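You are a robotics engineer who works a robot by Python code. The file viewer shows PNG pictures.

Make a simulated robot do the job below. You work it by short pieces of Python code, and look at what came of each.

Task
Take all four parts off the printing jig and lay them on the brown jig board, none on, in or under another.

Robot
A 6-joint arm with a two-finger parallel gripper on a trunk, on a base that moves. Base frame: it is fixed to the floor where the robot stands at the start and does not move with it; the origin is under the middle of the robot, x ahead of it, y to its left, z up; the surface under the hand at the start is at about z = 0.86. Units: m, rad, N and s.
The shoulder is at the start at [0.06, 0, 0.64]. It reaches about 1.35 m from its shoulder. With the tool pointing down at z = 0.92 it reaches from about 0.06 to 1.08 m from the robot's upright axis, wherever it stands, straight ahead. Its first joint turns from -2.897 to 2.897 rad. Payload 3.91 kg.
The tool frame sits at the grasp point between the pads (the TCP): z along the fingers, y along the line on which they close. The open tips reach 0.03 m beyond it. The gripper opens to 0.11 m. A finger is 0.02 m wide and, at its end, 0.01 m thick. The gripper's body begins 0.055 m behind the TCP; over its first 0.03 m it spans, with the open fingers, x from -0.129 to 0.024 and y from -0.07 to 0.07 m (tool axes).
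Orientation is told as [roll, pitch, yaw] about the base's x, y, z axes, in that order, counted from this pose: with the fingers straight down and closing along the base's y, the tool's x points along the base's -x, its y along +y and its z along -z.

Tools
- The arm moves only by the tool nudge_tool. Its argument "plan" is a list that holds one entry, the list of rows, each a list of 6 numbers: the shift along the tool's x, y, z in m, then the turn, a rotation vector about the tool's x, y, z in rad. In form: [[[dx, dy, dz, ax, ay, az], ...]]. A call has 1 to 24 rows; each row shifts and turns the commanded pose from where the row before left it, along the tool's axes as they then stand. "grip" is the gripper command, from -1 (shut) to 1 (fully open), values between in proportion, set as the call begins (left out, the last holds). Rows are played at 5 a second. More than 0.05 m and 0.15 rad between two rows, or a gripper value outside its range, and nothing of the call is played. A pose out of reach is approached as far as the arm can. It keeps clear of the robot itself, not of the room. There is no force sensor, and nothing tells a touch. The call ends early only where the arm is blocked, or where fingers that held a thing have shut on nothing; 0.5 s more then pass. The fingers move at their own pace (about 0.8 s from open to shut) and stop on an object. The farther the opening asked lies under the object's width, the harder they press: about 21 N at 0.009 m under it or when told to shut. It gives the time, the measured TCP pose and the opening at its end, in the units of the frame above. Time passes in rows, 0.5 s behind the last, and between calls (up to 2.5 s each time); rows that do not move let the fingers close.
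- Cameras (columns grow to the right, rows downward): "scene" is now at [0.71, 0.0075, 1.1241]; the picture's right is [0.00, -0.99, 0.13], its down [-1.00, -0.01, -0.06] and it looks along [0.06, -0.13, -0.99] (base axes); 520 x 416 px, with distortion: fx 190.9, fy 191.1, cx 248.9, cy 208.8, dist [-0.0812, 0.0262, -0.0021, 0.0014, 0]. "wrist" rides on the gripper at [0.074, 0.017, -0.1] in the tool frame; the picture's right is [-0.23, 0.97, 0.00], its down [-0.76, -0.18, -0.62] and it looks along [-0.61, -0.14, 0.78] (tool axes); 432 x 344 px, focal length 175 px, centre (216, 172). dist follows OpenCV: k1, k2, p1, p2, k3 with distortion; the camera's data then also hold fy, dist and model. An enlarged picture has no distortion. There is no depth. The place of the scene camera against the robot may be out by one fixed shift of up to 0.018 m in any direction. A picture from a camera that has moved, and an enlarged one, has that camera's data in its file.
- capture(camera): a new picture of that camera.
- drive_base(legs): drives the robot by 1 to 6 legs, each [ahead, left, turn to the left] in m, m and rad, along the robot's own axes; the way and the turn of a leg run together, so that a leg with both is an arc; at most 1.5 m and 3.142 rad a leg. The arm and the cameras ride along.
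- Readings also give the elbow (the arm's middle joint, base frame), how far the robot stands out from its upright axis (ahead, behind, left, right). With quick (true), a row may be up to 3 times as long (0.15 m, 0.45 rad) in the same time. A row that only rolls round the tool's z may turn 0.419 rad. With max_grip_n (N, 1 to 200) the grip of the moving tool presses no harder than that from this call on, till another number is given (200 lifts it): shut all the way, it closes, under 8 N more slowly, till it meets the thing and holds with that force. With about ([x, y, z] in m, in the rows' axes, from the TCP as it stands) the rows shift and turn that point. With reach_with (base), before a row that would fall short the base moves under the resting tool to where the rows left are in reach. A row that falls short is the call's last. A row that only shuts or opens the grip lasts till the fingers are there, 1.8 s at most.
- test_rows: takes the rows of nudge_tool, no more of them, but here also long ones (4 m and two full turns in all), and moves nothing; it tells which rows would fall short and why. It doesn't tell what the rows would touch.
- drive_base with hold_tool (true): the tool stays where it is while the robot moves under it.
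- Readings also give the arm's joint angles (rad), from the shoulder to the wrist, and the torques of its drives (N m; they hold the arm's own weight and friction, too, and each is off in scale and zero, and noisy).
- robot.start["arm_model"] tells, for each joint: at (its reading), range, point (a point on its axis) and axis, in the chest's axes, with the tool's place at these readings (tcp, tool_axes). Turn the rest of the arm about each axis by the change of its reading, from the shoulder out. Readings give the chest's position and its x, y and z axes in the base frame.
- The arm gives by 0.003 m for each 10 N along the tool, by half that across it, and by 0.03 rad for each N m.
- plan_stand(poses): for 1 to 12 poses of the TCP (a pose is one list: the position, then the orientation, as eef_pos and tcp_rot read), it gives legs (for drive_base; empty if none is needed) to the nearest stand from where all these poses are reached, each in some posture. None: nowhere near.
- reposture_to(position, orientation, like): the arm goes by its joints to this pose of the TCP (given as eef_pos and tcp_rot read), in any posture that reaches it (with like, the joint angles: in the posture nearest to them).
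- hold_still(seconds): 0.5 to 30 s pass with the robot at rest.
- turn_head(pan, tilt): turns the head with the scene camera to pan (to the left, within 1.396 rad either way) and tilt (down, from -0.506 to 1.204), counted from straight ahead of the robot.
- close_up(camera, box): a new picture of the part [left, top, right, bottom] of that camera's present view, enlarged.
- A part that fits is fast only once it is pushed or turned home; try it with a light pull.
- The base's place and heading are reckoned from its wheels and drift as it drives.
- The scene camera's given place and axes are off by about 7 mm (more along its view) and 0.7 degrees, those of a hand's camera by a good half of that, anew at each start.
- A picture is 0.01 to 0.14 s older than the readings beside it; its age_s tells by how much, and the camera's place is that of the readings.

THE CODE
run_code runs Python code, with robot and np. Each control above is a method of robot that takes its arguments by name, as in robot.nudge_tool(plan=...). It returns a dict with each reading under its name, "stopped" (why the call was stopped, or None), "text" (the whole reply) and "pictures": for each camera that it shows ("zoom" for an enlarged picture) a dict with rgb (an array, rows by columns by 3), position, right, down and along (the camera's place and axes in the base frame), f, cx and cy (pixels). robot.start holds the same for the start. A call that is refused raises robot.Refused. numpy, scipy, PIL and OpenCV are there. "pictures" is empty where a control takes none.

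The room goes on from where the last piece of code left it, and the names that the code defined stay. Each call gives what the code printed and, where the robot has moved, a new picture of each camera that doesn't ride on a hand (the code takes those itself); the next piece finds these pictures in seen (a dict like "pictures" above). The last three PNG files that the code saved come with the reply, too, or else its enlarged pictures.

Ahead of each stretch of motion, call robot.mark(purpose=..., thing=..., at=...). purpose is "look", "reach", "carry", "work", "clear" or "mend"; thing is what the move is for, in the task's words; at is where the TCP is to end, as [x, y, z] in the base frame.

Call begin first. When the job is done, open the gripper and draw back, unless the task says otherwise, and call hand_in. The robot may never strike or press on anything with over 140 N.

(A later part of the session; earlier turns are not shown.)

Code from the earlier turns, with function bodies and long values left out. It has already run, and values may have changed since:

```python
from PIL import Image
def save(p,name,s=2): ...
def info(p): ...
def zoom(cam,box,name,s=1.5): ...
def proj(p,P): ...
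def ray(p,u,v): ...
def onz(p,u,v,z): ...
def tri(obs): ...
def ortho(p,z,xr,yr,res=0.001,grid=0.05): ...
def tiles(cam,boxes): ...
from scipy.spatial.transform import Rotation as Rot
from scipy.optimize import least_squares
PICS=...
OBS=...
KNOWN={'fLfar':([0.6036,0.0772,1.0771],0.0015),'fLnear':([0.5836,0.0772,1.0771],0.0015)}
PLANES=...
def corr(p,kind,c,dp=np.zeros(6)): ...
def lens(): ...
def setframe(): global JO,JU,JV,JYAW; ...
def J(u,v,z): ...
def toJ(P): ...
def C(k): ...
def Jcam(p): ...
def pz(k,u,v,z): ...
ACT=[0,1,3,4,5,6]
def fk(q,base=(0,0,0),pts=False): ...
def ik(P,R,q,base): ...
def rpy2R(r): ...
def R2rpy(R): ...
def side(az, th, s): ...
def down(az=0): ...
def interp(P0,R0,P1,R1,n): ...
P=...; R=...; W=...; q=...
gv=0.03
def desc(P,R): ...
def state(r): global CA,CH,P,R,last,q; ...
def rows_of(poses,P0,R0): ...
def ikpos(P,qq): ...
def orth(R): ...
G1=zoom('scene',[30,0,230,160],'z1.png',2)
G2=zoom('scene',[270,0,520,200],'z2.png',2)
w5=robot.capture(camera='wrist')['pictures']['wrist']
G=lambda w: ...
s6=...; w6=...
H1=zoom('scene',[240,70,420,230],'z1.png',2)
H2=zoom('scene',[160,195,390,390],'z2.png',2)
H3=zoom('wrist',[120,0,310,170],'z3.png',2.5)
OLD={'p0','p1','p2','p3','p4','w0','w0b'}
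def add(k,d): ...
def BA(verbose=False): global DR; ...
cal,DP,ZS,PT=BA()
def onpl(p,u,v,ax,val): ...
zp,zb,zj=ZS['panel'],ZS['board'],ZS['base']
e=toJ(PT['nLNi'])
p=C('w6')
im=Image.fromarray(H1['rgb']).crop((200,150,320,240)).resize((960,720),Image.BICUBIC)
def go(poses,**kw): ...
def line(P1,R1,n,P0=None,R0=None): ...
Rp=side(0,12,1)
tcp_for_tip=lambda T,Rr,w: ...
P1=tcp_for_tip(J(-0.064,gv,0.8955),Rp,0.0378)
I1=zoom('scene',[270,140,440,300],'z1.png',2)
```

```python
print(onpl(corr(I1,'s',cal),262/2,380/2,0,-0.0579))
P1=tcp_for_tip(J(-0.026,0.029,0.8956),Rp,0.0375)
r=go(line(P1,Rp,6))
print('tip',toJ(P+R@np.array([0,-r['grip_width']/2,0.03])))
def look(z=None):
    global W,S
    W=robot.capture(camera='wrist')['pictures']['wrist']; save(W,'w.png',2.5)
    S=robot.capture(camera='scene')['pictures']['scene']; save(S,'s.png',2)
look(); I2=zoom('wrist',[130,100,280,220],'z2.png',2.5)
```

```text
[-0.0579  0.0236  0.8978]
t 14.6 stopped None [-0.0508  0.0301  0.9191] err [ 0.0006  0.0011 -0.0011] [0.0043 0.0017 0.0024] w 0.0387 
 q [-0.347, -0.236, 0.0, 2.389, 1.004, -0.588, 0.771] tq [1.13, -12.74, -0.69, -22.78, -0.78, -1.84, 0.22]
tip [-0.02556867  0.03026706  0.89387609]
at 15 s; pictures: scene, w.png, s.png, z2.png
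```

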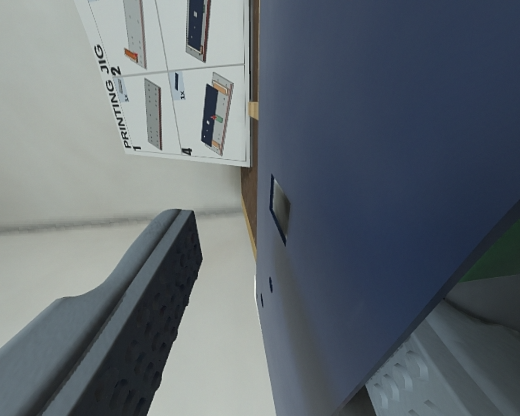

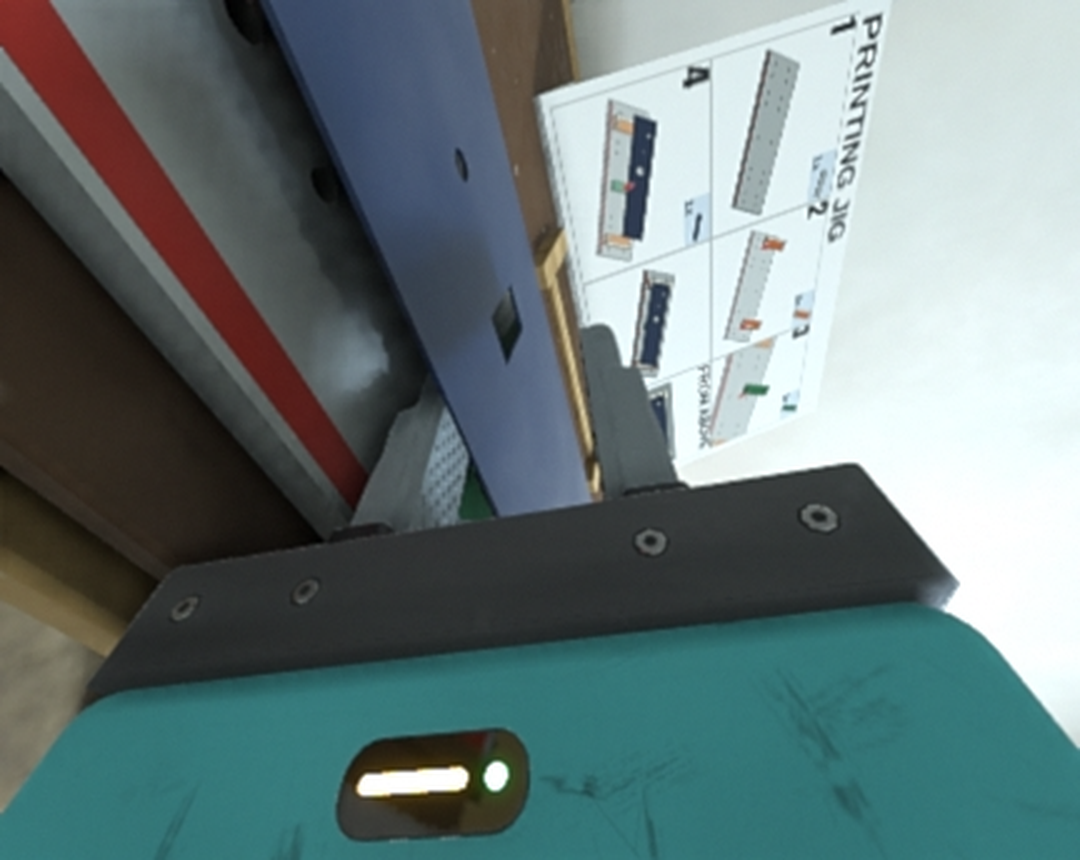

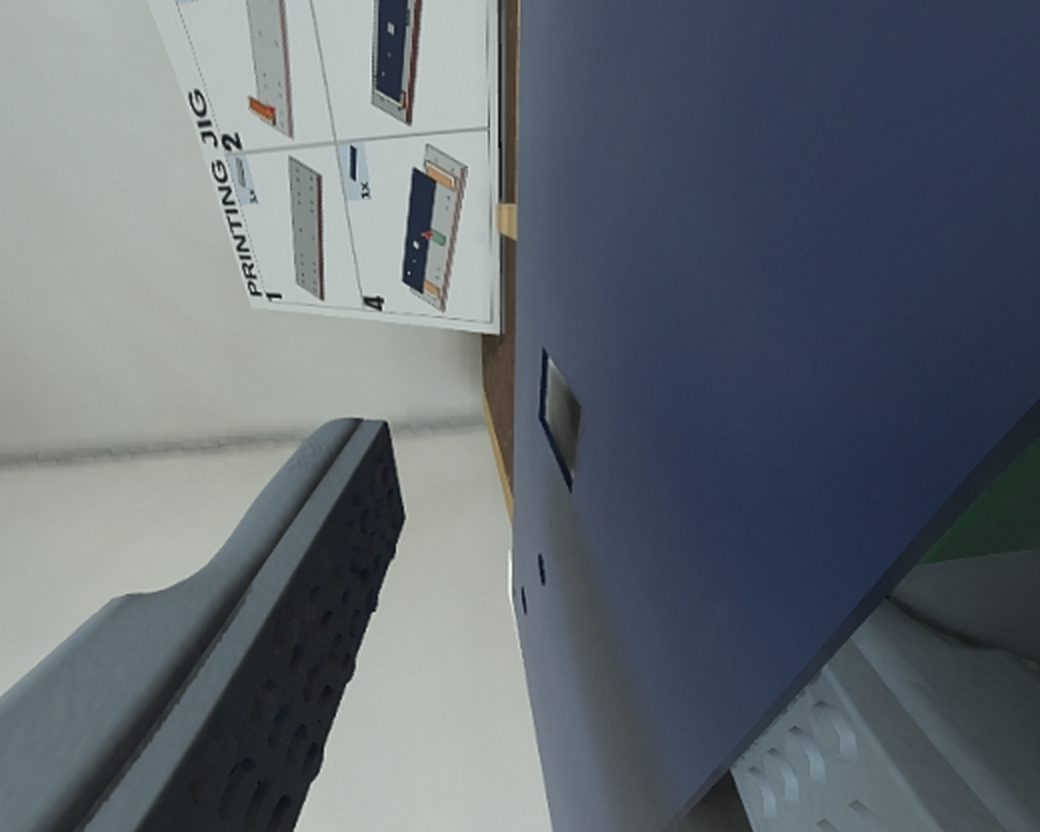

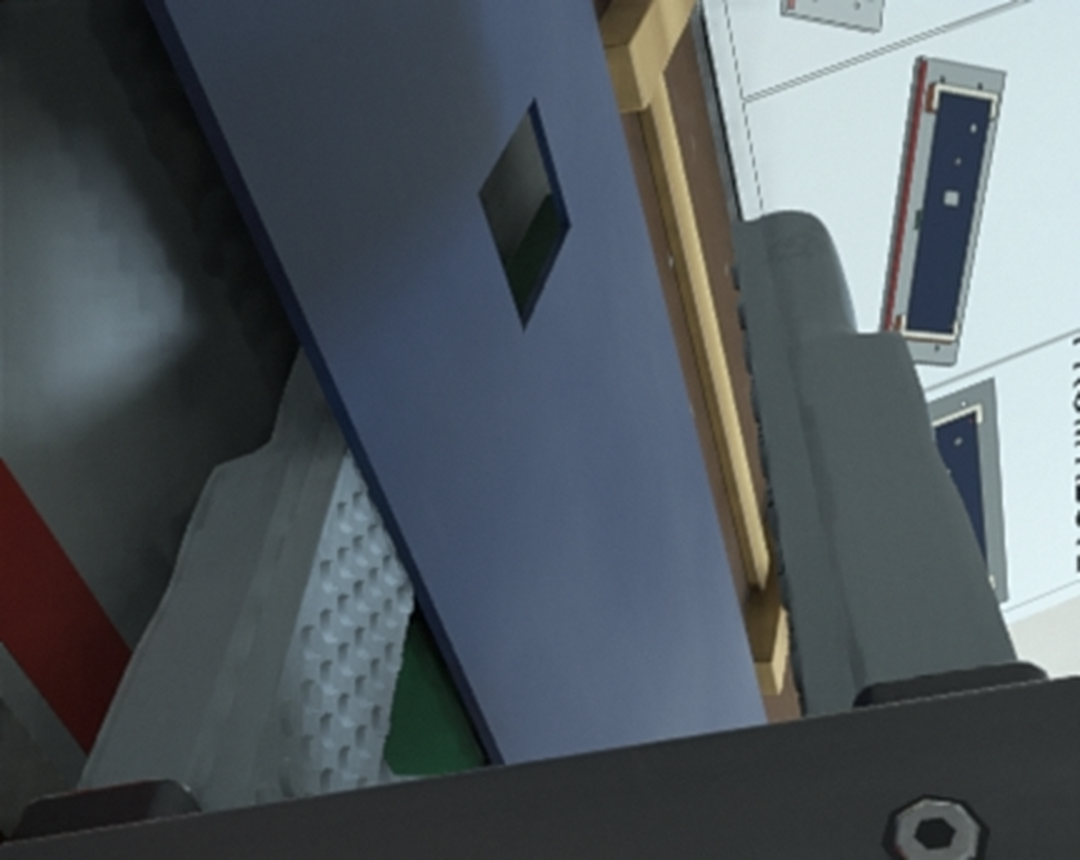

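```python
up=np.array([0,0,1.])
P1=P+up*0.0035+JU*0.001
r=go(line(P1,R,2)+[(P1,R)]*3,grip=-1)
robot.mark(purpose='carry',thing='blue panel to the brown jig board',at=J(0.195,-0.43,0.945).round(4).tolist())
r=go(line(P+up*0.05,R,6))
look()
```

```text
t 15.6 stopped None [-0.0502  0.0287  0.9218] err [-0.0004 -0.0014 -0.0008] [-0.0025  0.0034 -0.006 ] w 0.0016 
 q [-0.349, -0.236, 0.0, 2.382, 1.03, -0.59, 0.745] tq [0.44, -12.58, -0.42, -23.67, -0.51, -1.87, 0.15]
t 17.9 stopped None [-0.0501  0.0267  0.9734] err [ 0.0001 -0.002   0.0016] [ 0.002  -0.0003 -0.003 ] w 0.0016 
 q [-0.347, -0.283, 0.0, 2.318, 1.185, -0.539, 0.562] tq [0.66, -12.84, -0.59, -25.38, -1.3, -1.72, 0.1]
at 18 s; pictures: scene, w.png, s.png
```

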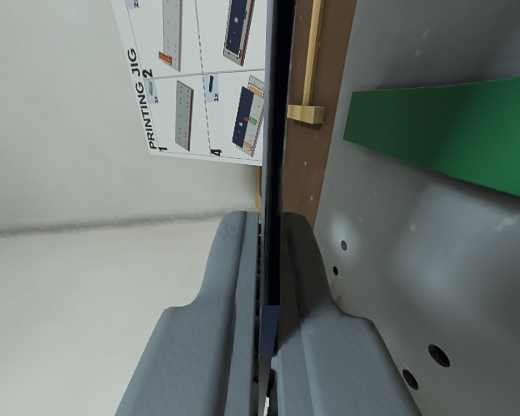

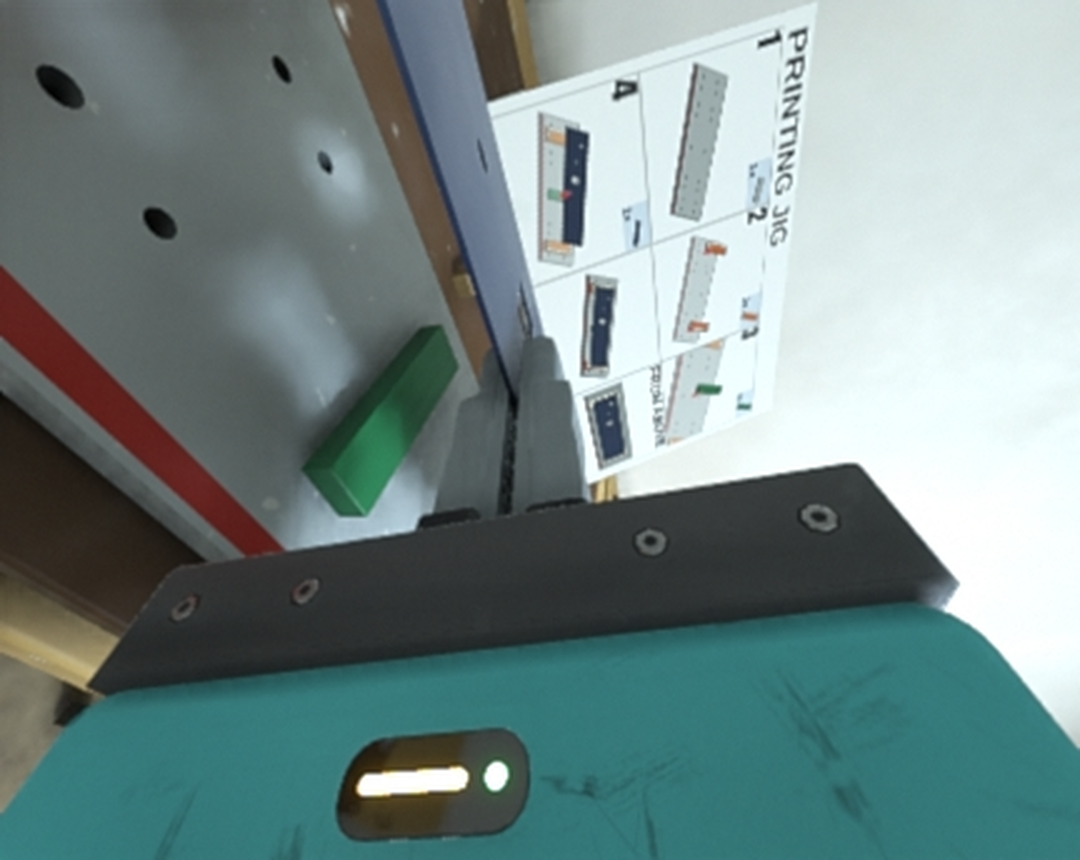

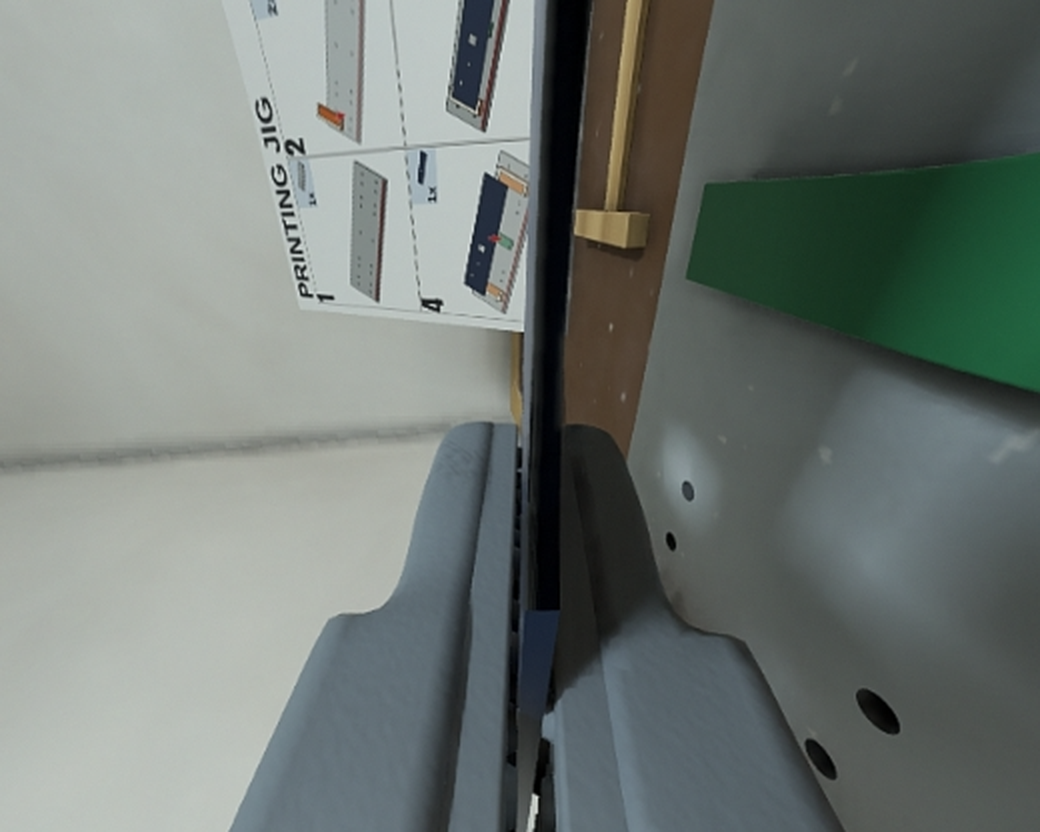

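```python
def ontool(p,kind,u,v,ax,val):
    p=corr(p,kind,cal);d=R.T@ray(p,u,v);o=R.T@(p['position']-P);return (o+d*(val-o[ax])/d[ax]).round(4)
Z=zoom('wrist',[120,0,290,170],'z.png',2.5)
for uv in[(386,0),(450,200),(512,388),(463,0),(540,330),(482,155),(523,308)]: print(uv,ontool(W,'w',uv[0]/2.5,uv[1]/2.5,1,0.001))
pan_pts=np.array([[x,0,z] for x in np.linspace(-0.21,0.15,37) for z in np.linspace(-0.002,0.113,6)])
from scipy.spatial import cKDTree
sheet=np.array([[0.238+s*0.5,v,0.876+s*0.866] for s in np.linspace(0,0.3,61) for v in np.linspace(-0.328,0.096,85)]);KS=cKDTree(sheet)
def toJa(X): return np.stack([(X-JO)@JU,(X-JO)@JV,X[:,2]],1)
def bez(pts,t):
    pts=[np.array(p,float) for p in pts]
    while len(pts)>1: pts=[a+(b-a)*t for a,b in zip(pts,pts[1:])]
    return pts[0]
Pe=J(0.185,-0.445,0.975);Re=side(90,35,1)
qe,e=ik(Pe,Re,np.array([0.6,0.5,0,1.2,0.8,1.8,-0.4]),(0,0,0));print(qe.round(3),e)
N=24;poses=[];qq=q.copy()
for k in range(1,N+1):
    t=k/N; qq=qq.copy(); qq[4]=q[4]+(qe[4]-q[4])*t; qq[5]=q[5]+(qe[5]-q[5])*t
    Pk=bez([P,J(-0.05,-0.05,1.05),J(-0.02,-0.47,1.03),Pe],t)
    def f(x):
        qq[[0,1,3,6]]=x;p_,r_=fk(qq);return np.r_[p_-Pk,0.3*r_[2,0]]
    qq[[0,1,3,6]]=least_squares(f,qq[[0,1,3,6]].copy(),method='lm').x
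    p_,r_=fk(qq);r_=orth(r_);poses.append((p_,r_));X=toJa(p_+pan_pts@r_.T)
    print(qq[ACT].round(2),*desc(p_,r_),'sheet %.3f low %.3f'%(KS.query(X)[0].min(),X[:,2].min()))
rows=rows_of(poses,P,R);print(np.linalg.norm(np.array(rows)[:,:3],axis=1).round(3),np.linalg.norm(np.array(rows)[:,3:],axis=1).round(3))
print(robot.test_rows(plan=[rows])['text'])
```

```text
(386, 0) [ 0.0886  0.001  -0.006 ]
(450, 200) [ 0.0606  0.001  -0.0067]
(512, 388) [ 0.0166  0.001  -0.0057]
(463, 0) [0.1015 0.001  0.1121]
(540, 330) [-0.0158  0.001   0.0933]
(482, 155) [0.0612 0.001  0.0547]
(523, 308) [0.0122 0.001  0.0546]
[ 0.682  0.559  0.     1.145  0.849  1.91  -0.431] 2.5504098118086154e-16
[-0.3  -0.3   2.31  1.17 -0.44  0.54] [-0.05   0.015  0.982] az 2 pitch 14 roll -0 sheet 0.188 low 0.956
[-0.24 -0.32  2.3   1.16 -0.33  0.52] [-0.049  0.001  0.991] az 4 pitch 15 roll -0 sheet 0.183 low 0.962
[-0.18 -0.34  2.29  1.14 -0.23  0.5 ] [-0.048 -0.017  0.998] az 6 pitch 16 roll -0 sheet 0.180 low 0.967
[-0.11 -0.35  2.28  1.13 -0.13  0.48] [-0.047 -0.037  1.004] az 8 pitch 17 roll -0 sheet 0.176 low 0.971
[-0.04 -0.36  2.27  1.11 -0.03  0.46] [-0.045 -0.059  1.009] az 9 pitch 19 roll -0 sheet 0.173 low 0.973
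[ 0.04 -0.37  2.25  1.1   0.07  0.45] [-0.042 -0.083  1.014] az 10 pitch 20 roll -0 sheet 0.169 low 0.975
[ 0.12 -0.36  2.23  1.09  0.18  0.43] [-0.039 -0.108  1.017] az 12 pitch 22 roll -0 sheet 0.164 low 0.976
[ 0.2  -0.35  2.21  1.07  0.28  0.41] [-0.035 -0.135  1.02 ] az 13 pitch 23 roll -0 sheet 0.158 low 0.975
[ 0.28 -0.33  2.18  1.06  0.38  0.38] [-0.03  -0.163  1.022] az 14 pitch 25 roll -0 sheet 0.152 low 0.974
[ 0.35 -0.31  2.15  1.04  0.48  0.35] [-0.024 -0.191  1.023] az 15 pitch 27 roll -0 sheet 0.148 low 0.971
[ 0.43 -0.28  2.11  1.03  0.58  0.31] [-0.017 -0.219  1.024] az 17 pitch 29 roll -0 sheet 0.143 low 0.968
[ 0.49 -0.24  2.07  1.02  0.69  0.27] [-0.009 -0.247  1.024] az 20 pitch 31 roll -0 sheet 0.138 low 0.965
[ 0.55 -0.19  2.02  1.    0.79  0.22] [-0.001 -0.275  1.023] az 23 pitch 33 roll -0 sheet 0.132 low 0.961
[ 0.6  -0.14  1.97  0.99  0.89  0.17] [ 0.009 -0.302  1.021] az 27 pitch 35 roll -0 sheet 0.125 low 0.956
[ 0.65 -0.08  1.91  0.97  0.99  0.1 ] [ 0.021 -0.327  1.019] az 31 pitch 36 roll -0 sheet 0.118 low 0.952
[ 0.68 -0.02  1.85  0.96  1.09  0.04] [ 0.033 -0.351  1.016] az 36 pitch 37 roll -0 sheet 0.111 low 0.947
[ 0.71  0.04  1.78  0.95  1.2  -0.03] [ 0.047 -0.373  1.013] az 42 pitch 38 roll -0 sheet 0.103 low 0.943
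[ 0.73  0.11  1.71  0.93  1.3  -0.1 ] [ 0.062 -0.393  1.009] az 48 pitch 38 roll -0 sheet 0.094 low 0.938
[ 0.74  0.18  1.63  0.92  1.4  -0.17] [ 0.078 -0.41   1.004] az 55 pitch 38 roll -0 sheet 0.085 low 0.934
[ 0.74  0.25  1.54  0.9   1.5  -0.23] [ 0.096 -0.424  0.999] az 62 pitch 38 roll -0 sheet 0.075 low 0.930
[ 0.74  0.33  1.45  0.89  1.6  -0.29] [ 0.116 -0.435  0.994] az 69 pitch 37 roll -0 sheet 0.063 low 0.925
[ 0.72  0.4   1.36  0.88  1.71 -0.34] [ 0.137 -0.442  0.988] az 76 pitch 37 roll -0 sheet 0.051 low 0.921
[ 0.71  0.48  1.26  0.86  1.81 -0.39] [ 0.16  -0.446  0.982] az 83 pitch 36 roll -0 sheet 0.038 low 0.916
[ 0.68  0.56  1.15  0.85  1.91 -0.43] [ 0.185 -0.445  0.975] az 90 pitch 35 roll -0 sheet 0.025 low 0.910
[0.015 0.017 0.019 0.021 0.023 0.025 0.026 0.027 0.028 0.029 0.029 0.029 0.029 0.029 0.028 0.027 0.026 0.025 0.024 0.024 0.023 0.023 0.024 0.026] [0.05  0.045 0.039 0.036 0.033 0.033 0.034 0.037 0.04  0.044 0.049 0.056 0.064 0.073 0.082 0.092 0.1   0.108 0.114 0.119 0.122 0.124 0.126 0.126]
every row is in reach
at 18 s; pictures: scene, z.png
```

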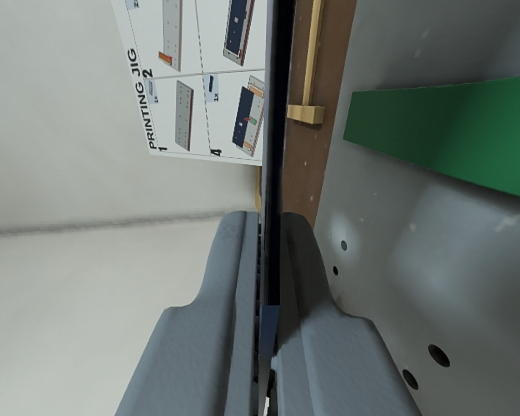

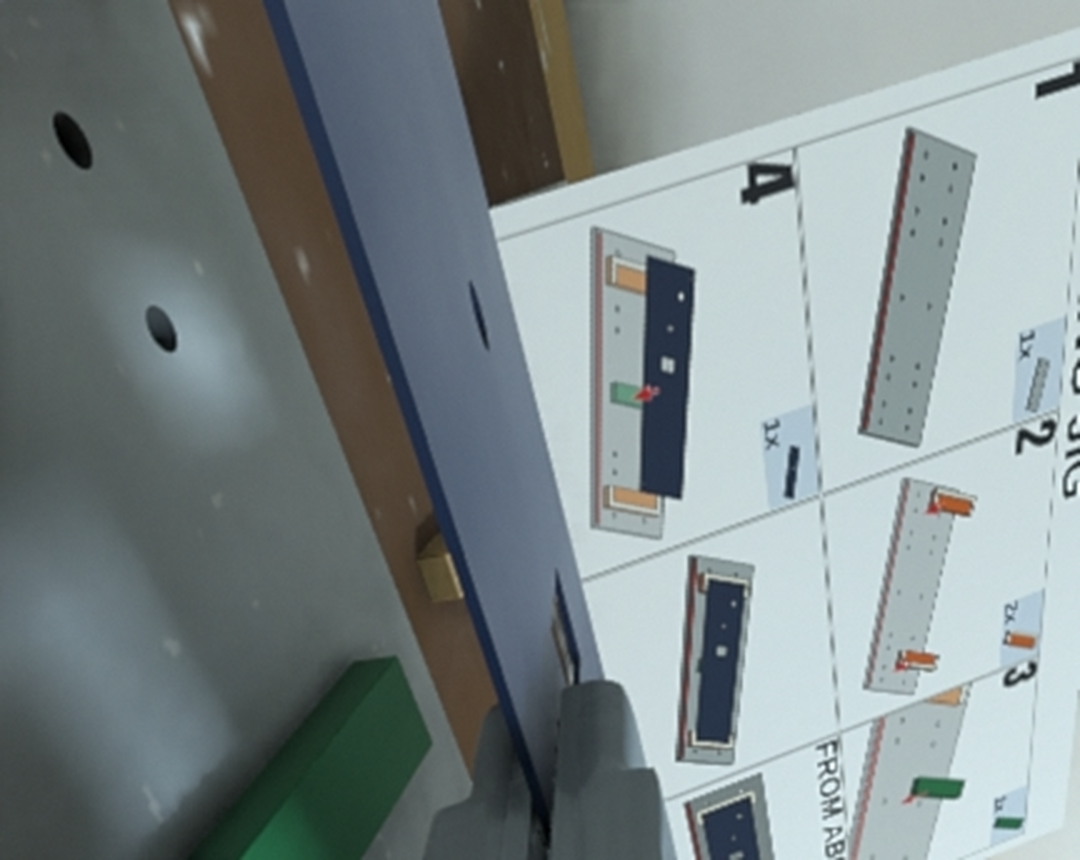

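```python
Pe=J(0.19,-0.447,0.972)
qe,e=ik(Pe,Re,qe,(0,0,0));poses=[];qq=q.copy();m=9
for k in range(1,N+1):
    t=1-(1-k/N)**1.25; qq=qq.copy(); qq[4]=q[4]+(qe[4]-q[4])*t; qq[5]=q[5]+(qe[5]-q[5])*t
    Pk=bez([P,J(-0.05,-0.05,1.05),J(-0.02,-0.47,1.03),Pe],t)
    def f(x):
        qq[[0,1,3,6]]=x;p_,r_=fk(qq);return np.r_[p_-Pk,0.3*r_[2,0]]
    qq[[0,1,3,6]]=least_squares(f,qq[[0,1,3,6]].copy(),method='lm').x
    p_,r_=fk(qq);r_=orth(r_);poses.append((p_,r_));m=min(m,KS.query(toJa(p_+pan_pts@r_.T))[0].min())
t_=robot.test_rows(plan=[rows_of(poses,P,R)])['text'];print(t_,m)
if t_.startswith('every row'):
    r=go(poses);look()
```

```text
every row is in reach 0.026735403848098714
t 24.0 stopped None [ 0.1922 -0.4442  0.9724] err [0.0022 0.0028 0.0004] [-0.0042 -0.0014  0.0026] w 0.0016 
 q [0.679, 0.557, 0.0, 1.14, 0.848, 1.909, -0.431] tq [0.93, -63.98, -0.43, -23.9, 2.13, 0.43, 0.07]
at 24 s; pictures: scene, w.png, s.png
```

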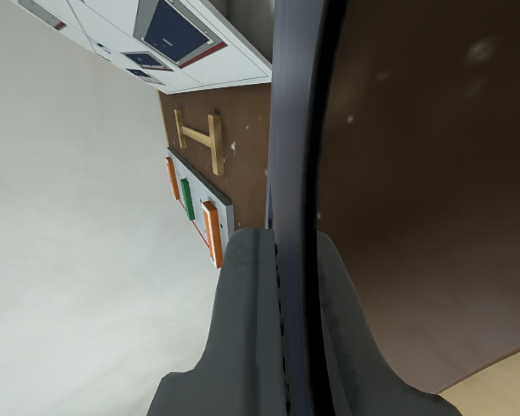

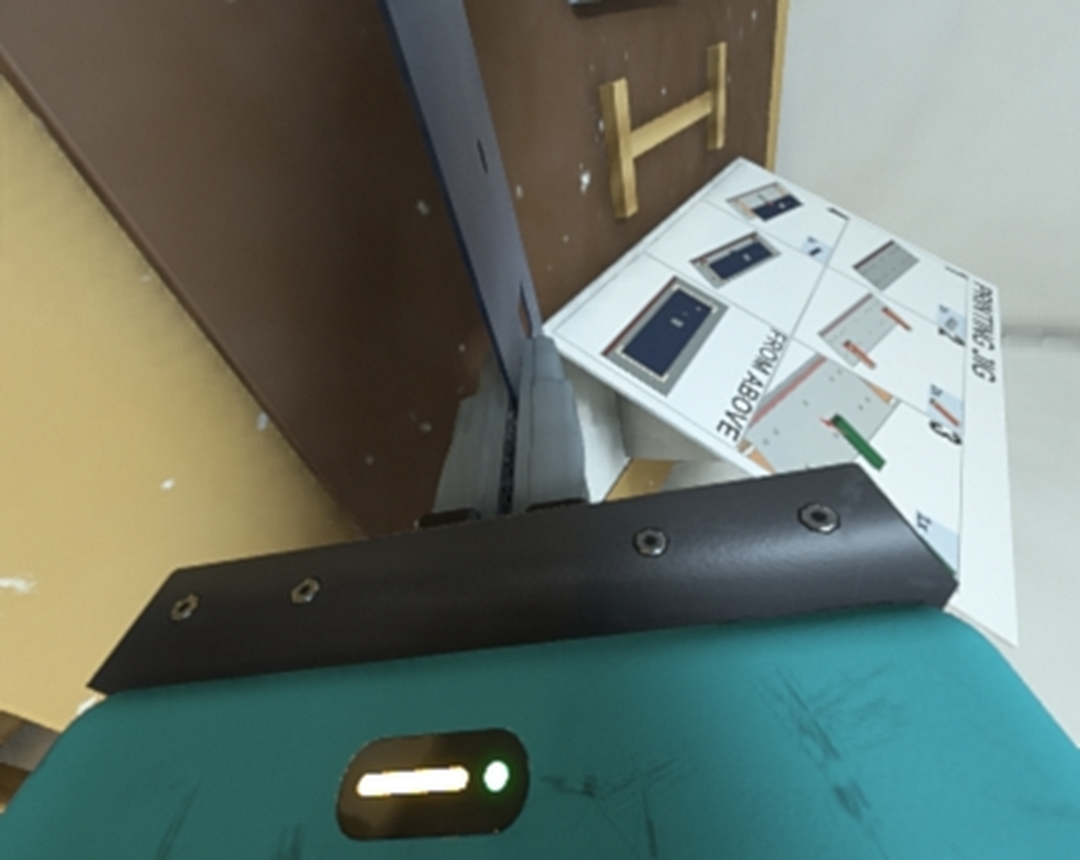

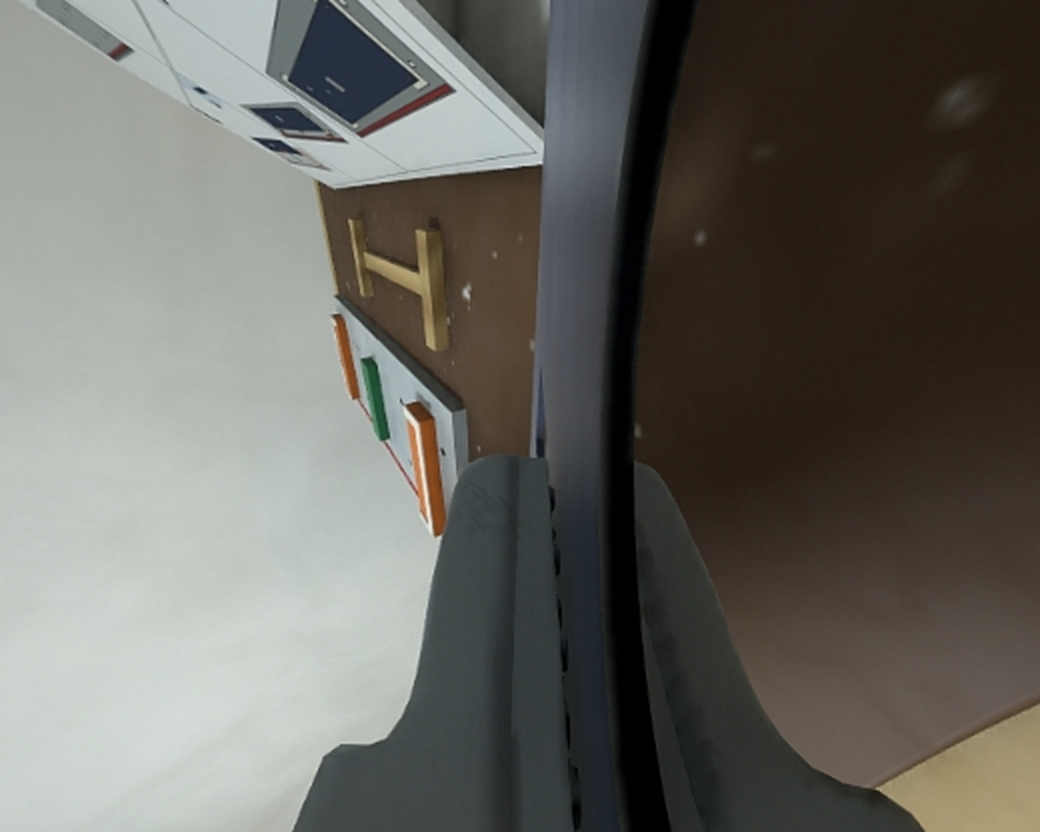

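```python
w7,s7=W,S
Wc=corr(W,'w',cal);Sc=corr(S,'s',cal)
for nm,uv,z in[('edge top',(0,47),zb),('edge top',(300,462),zb),('edge bot',(0,73),0.86),('edge bot',(330,506),0.86),('sheet corner',(542,326),0.877),('foot far',(598,500),0.874),('foot far L',(630,458),0.874),('se',(422,207),zb),('sj',(585,181),zb)]: print(nm,onpl(Wc,uv[0]/2.5,uv[1]/2.5,2,z))
for n in('se','sj','shR','HFR','kFL'): print(n,toJ(PT[n]).round(4),proj(Wc,PT[n])*2.5,proj(Sc,PT[n])*2)
print(toJ(tri([(Wc,585/2.5,181/2.5),(Sc,467/2,293/2)])[0]),toJ(tri([(Wc,462/2.5,348/2.5),(Sc,700/2,238/2)])[0]),toJ(tri([(Wc,425/2.5,427/2.5),(Sc,958/2,100/2)])[0]))
for uv in[(386,0),(450,200),(512,388),(463,0),(482,155),(523,308)]: print(uv,ontool(W,'w',uv[0]/2.5,uv[1]/2.5,1,0.001))
Z=zoom('wrist',[150,100,290,220],'z.png',2.5)
```

```text
edge top [ 0.085  -0.4722  0.8719]
edge top [ 0.2148 -0.4759  0.8719]
edge bot [ 0.0873 -0.473   0.86  ]
edge bot [ 0.2487 -0.4748  0.86  ]
sheet corner [ 0.2374 -0.3162  0.877 ]
foot far [ 0.4273 -0.2945  0.874 ]
foot far L [ 0.4321 -0.2287  0.874 ]
se [ 0.15   -0.3709  0.8719]
sj [ 0.1755 -0.233   0.8719]
se [ 0.1502 -0.3707  0.8719] [[422.4515446  207.46282898]] [[634.57422255 429.99744333]]
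sj [ 0.1758 -0.2336  0.8719] [[584.5888365 181.7245062]] [[466.82721765 292.22936134]]
shR [ 0.239  -0.326   0.8775] [[534.52156164 335.87854485]] [[566.3250302  162.64130878]]
HFR [ 0.2096 -0.2026  0.8836] [[627.02062483 218.72424688]] [[425.09574449 230.33806336]]
kFL [ 0.0293 -0.2643  0.8859] [[ 516.13902102 -203.23358371]] [[478.13735144 507.57256959]]
[ 0.17536273 -0.23355685  0.872     ] [ 0.21853113 -0.37837584  0.8713    ] [ 0.2425439  -0.41860514  0.8705    ]
(386, 0) [ 0.0878  0.001  -0.0049]
(450, 200) [ 0.0595  0.001  -0.0058]
(512, 388) [ 0.0152  0.001  -0.0053]
(463, 0) [0.1011 0.001  0.1153]
(482, 155) [0.0601 0.001  0.0562]
(523, 308) [0.0109 0.001  0.0552]
at 24 s; pictures: z.png
```

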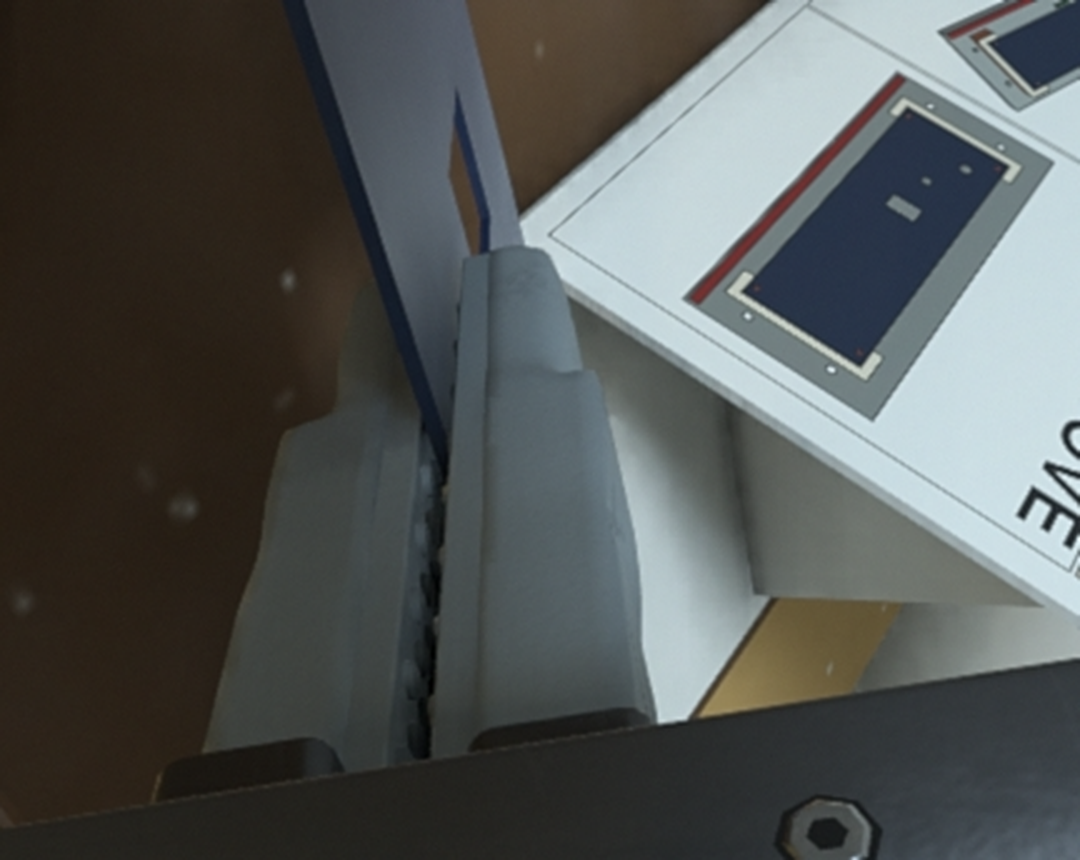

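```python
U0=0.197;VF=-0.339;ZB=0.8717
R35=side(90,35,1);P1=J(U0,VF,ZB+0.0005)-R35@np.array([0,-0.001,0.112])
Pm=P1+up*0.006
r=go(line(Pm,R35,4)+line(P1,R35,3,Pm,R35))
print('far edge',toJ(P+R@np.array([0.15,-0.001,0.112])),toJ(P+R@np.array([-0.21,-0.001,0.112])))
for uv in[0]: look()
```

```text
t 26.4 stopped None [ 0.195  -0.4294  0.9383] err [-0.002   0.0008  0.001 ] [0.0022 0.0007 0.0006] w 0.0016 
 q [0.663, 0.555, 0.0, 1.208, 0.845, 1.857, -0.469] tq [0.5, -63.82, -0.68, -23.59, 1.94, 0.53, 0.07]
far edge [ 0.04492659 -0.33818304  0.87357908] [ 0.40492634 -0.33795671  0.87321908]
at 26 s; pictures: scene, w.png, s.png
```

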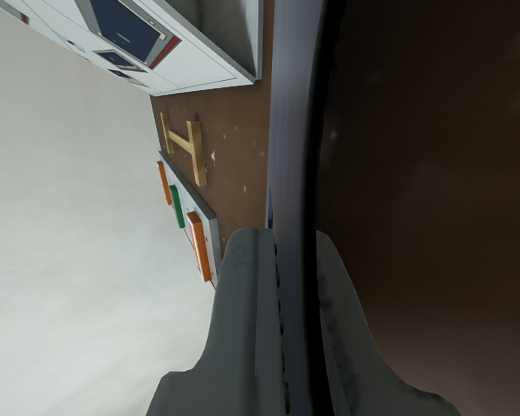

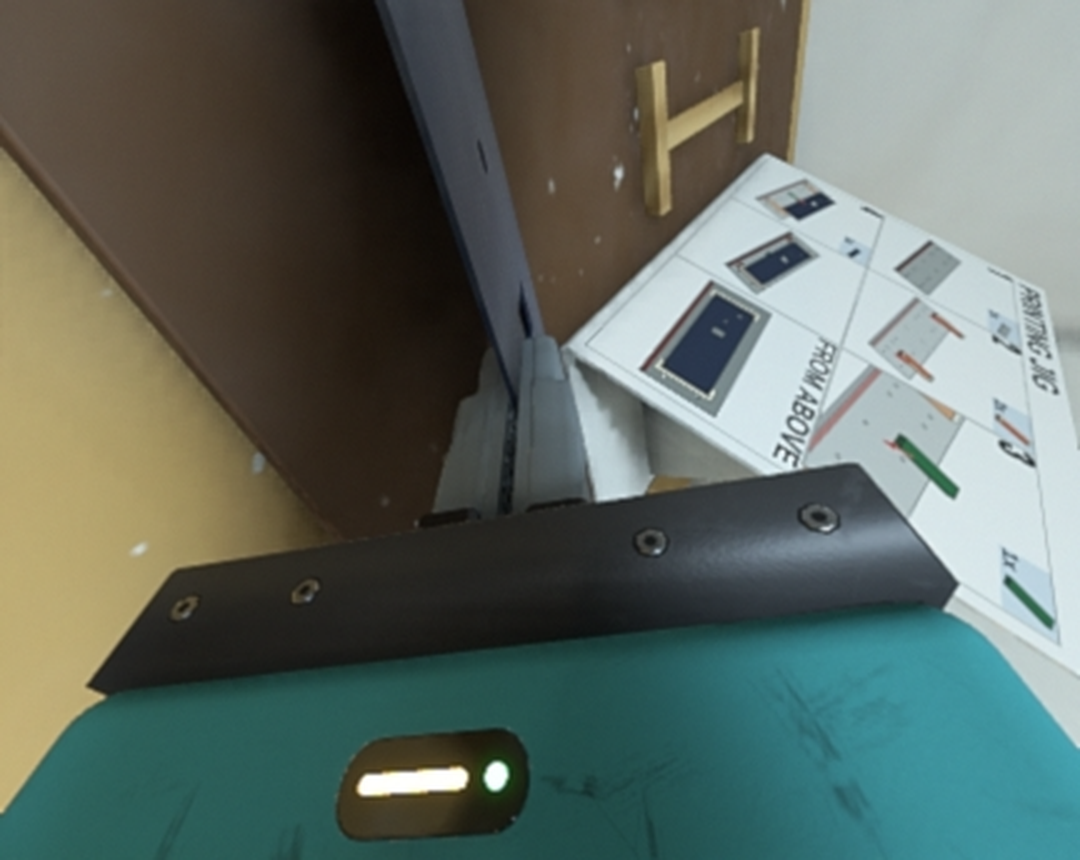

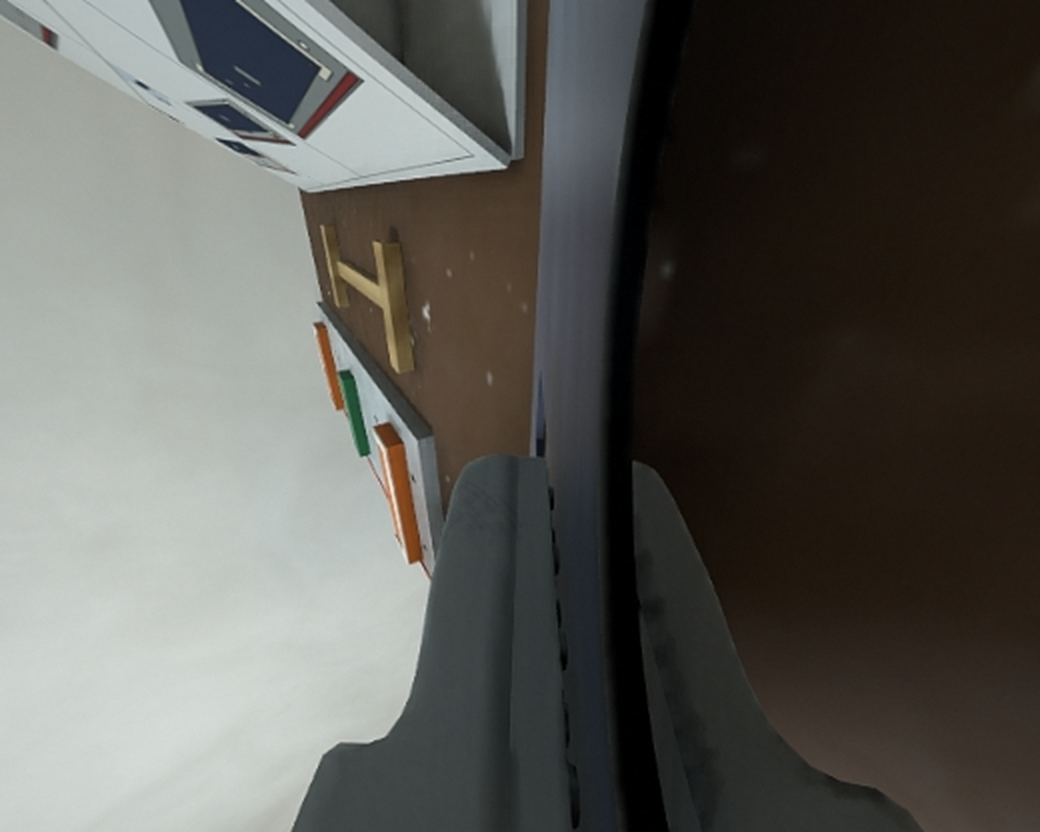

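```python
WG=0.062
def edge_pose(alpha,th,d=0.033):
    Rr=side(90,th,1);a=np.radians(alpha);E=J(0.195,-0.3385-0.115*np.cos(a),ZB+0.115*np.sin(a))
    return E-Rr@np.array([0,-WG/2,0.03-d]),Rr
A=edge_pose(19.5,35);print(toJ(A[0])-toJ(P))
poses=[(P-up*0.001,R)]+line(A[0],A[1],2,P-up*0.001,R)+[edge_pose(19.5-2.2*k/4,35+17*k/4) for k in range(1,5)]
robot.mark(purpose='carry',thing='blue panel to the brown jig board',at=poses[-1][0].round(4).tolist())
r=go(poses,grip=G(WG))
print('tip outer',toJ(P+R@np.array([0,-r['grip_width']/2-0.01,0.03])))
look()
```

```text
[-0.00004876  0.00272909 -0.00453923]
t 28.3 stopped None [ 0.1971 -0.4228  0.9212] err [ 0.0021 -0.0008 -0.0014] [0.0113 0.0023 0.0016] w 0.0628 
 q [0.616, 0.51, 0.0, 1.23, 0.597, 1.712, -0.473] tq [-0.74, -60.3, -0.35, -22.96, 1.21, 0.19, 0.25]
tip outer [ 0.19696214 -0.43640871  0.87192204]
at 28 s; pictures: scene, w.png, s.png
```

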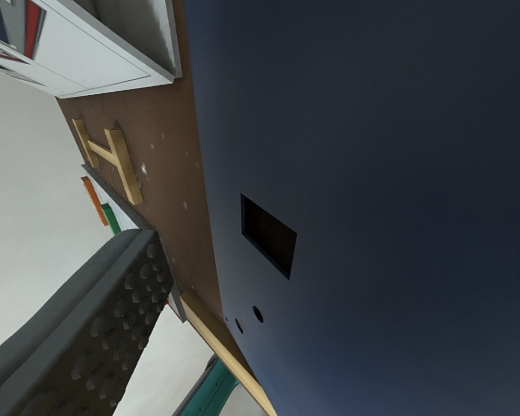

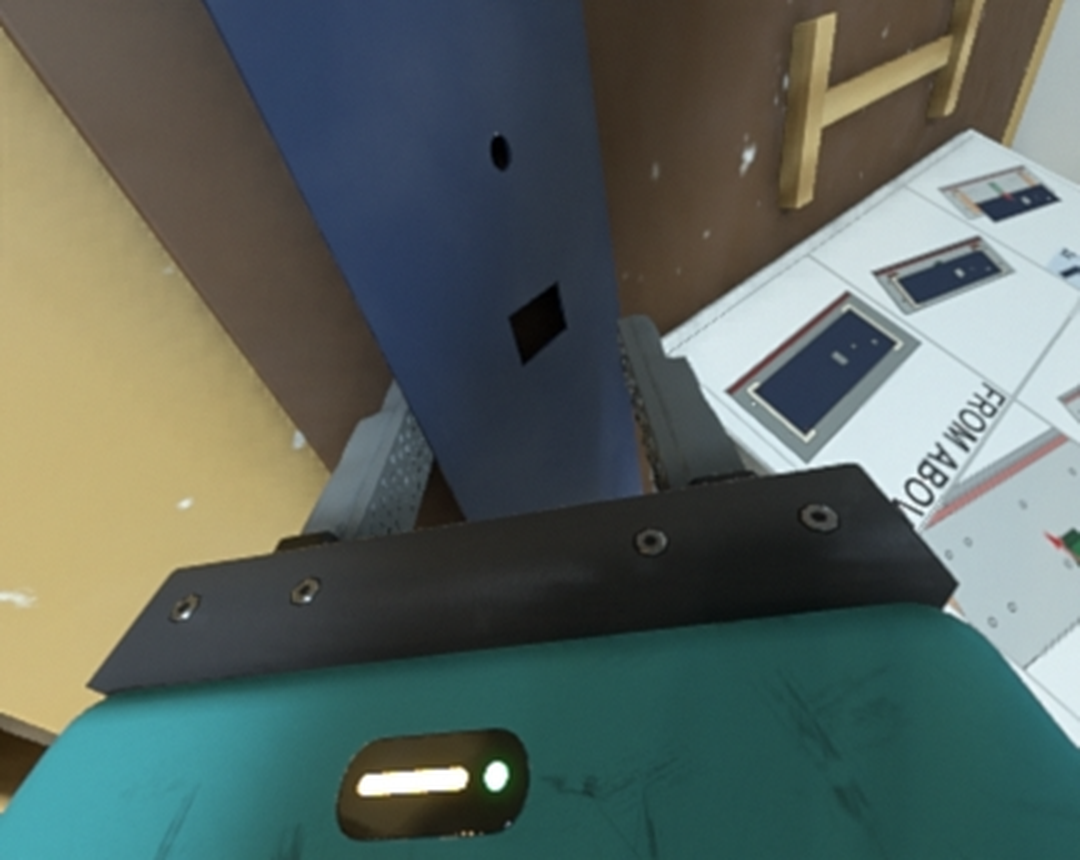

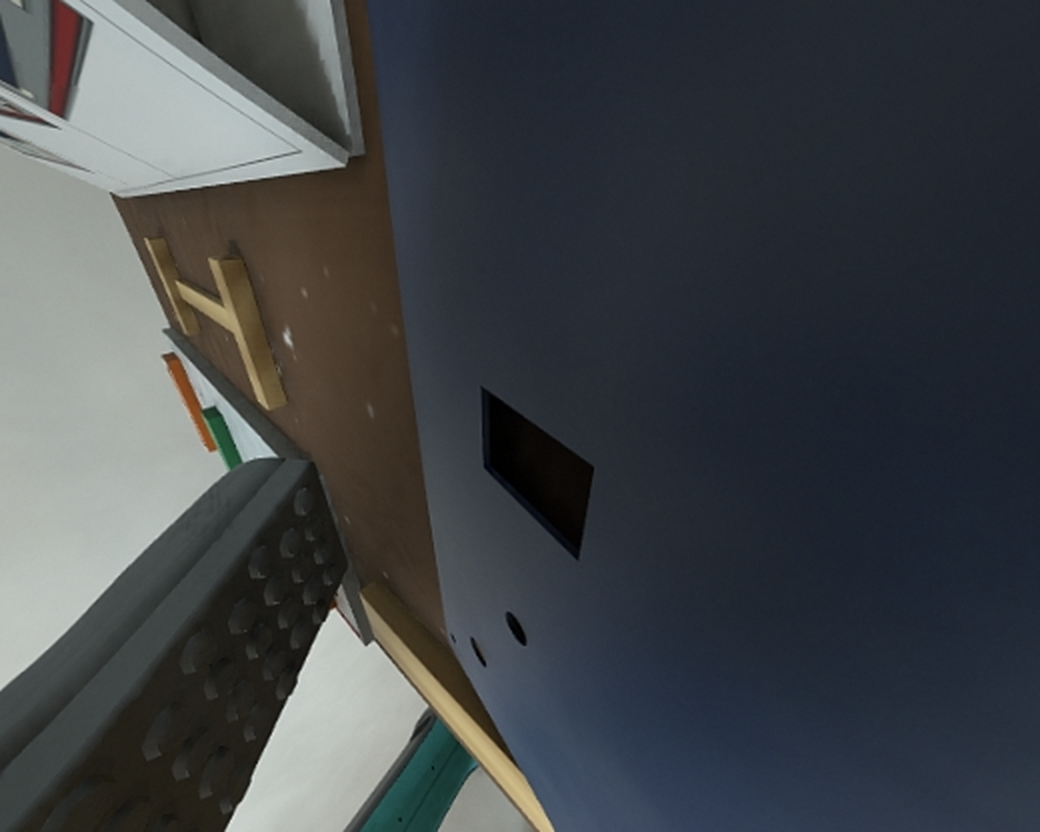

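```python
def tip_pose(v,z,th):
    Rr=side(90,th,1);return J(0.197,v,z)-Rr@np.array([0,-WG/2-0.01,0.03]),Rr
poses=[tip_pose(-0.4364-0.034*k/8,0.8733,52+10*k/8) for k in range(1,9)]
robot.mark(purpose='clear',thing='blue panel',at=poses[-1][0].round(4).tolist())
r=go(poses)
print('tip inner',toJ(P+R@np.array([0,-r['grip_width']/2,0.03])))
look()
```

```text
t 30.3 stopped None [ 0.1971 -0.4479  0.9189] err [ 0.0001  0.0004 -0.0001] [-0.0048 -0.0003  0.0016] w 0.0622 
 q [0.609, 0.499, 0.0, 1.215, 0.433, 1.641, -0.473] tq [0.36, -57.88, -0.66, -21.98, 0.62, -0.13, 0.25]
tip inner [ 0.19714281 -0.46147331  0.87787424]
at 30 s; pictures: scene, w.png, s.png
```

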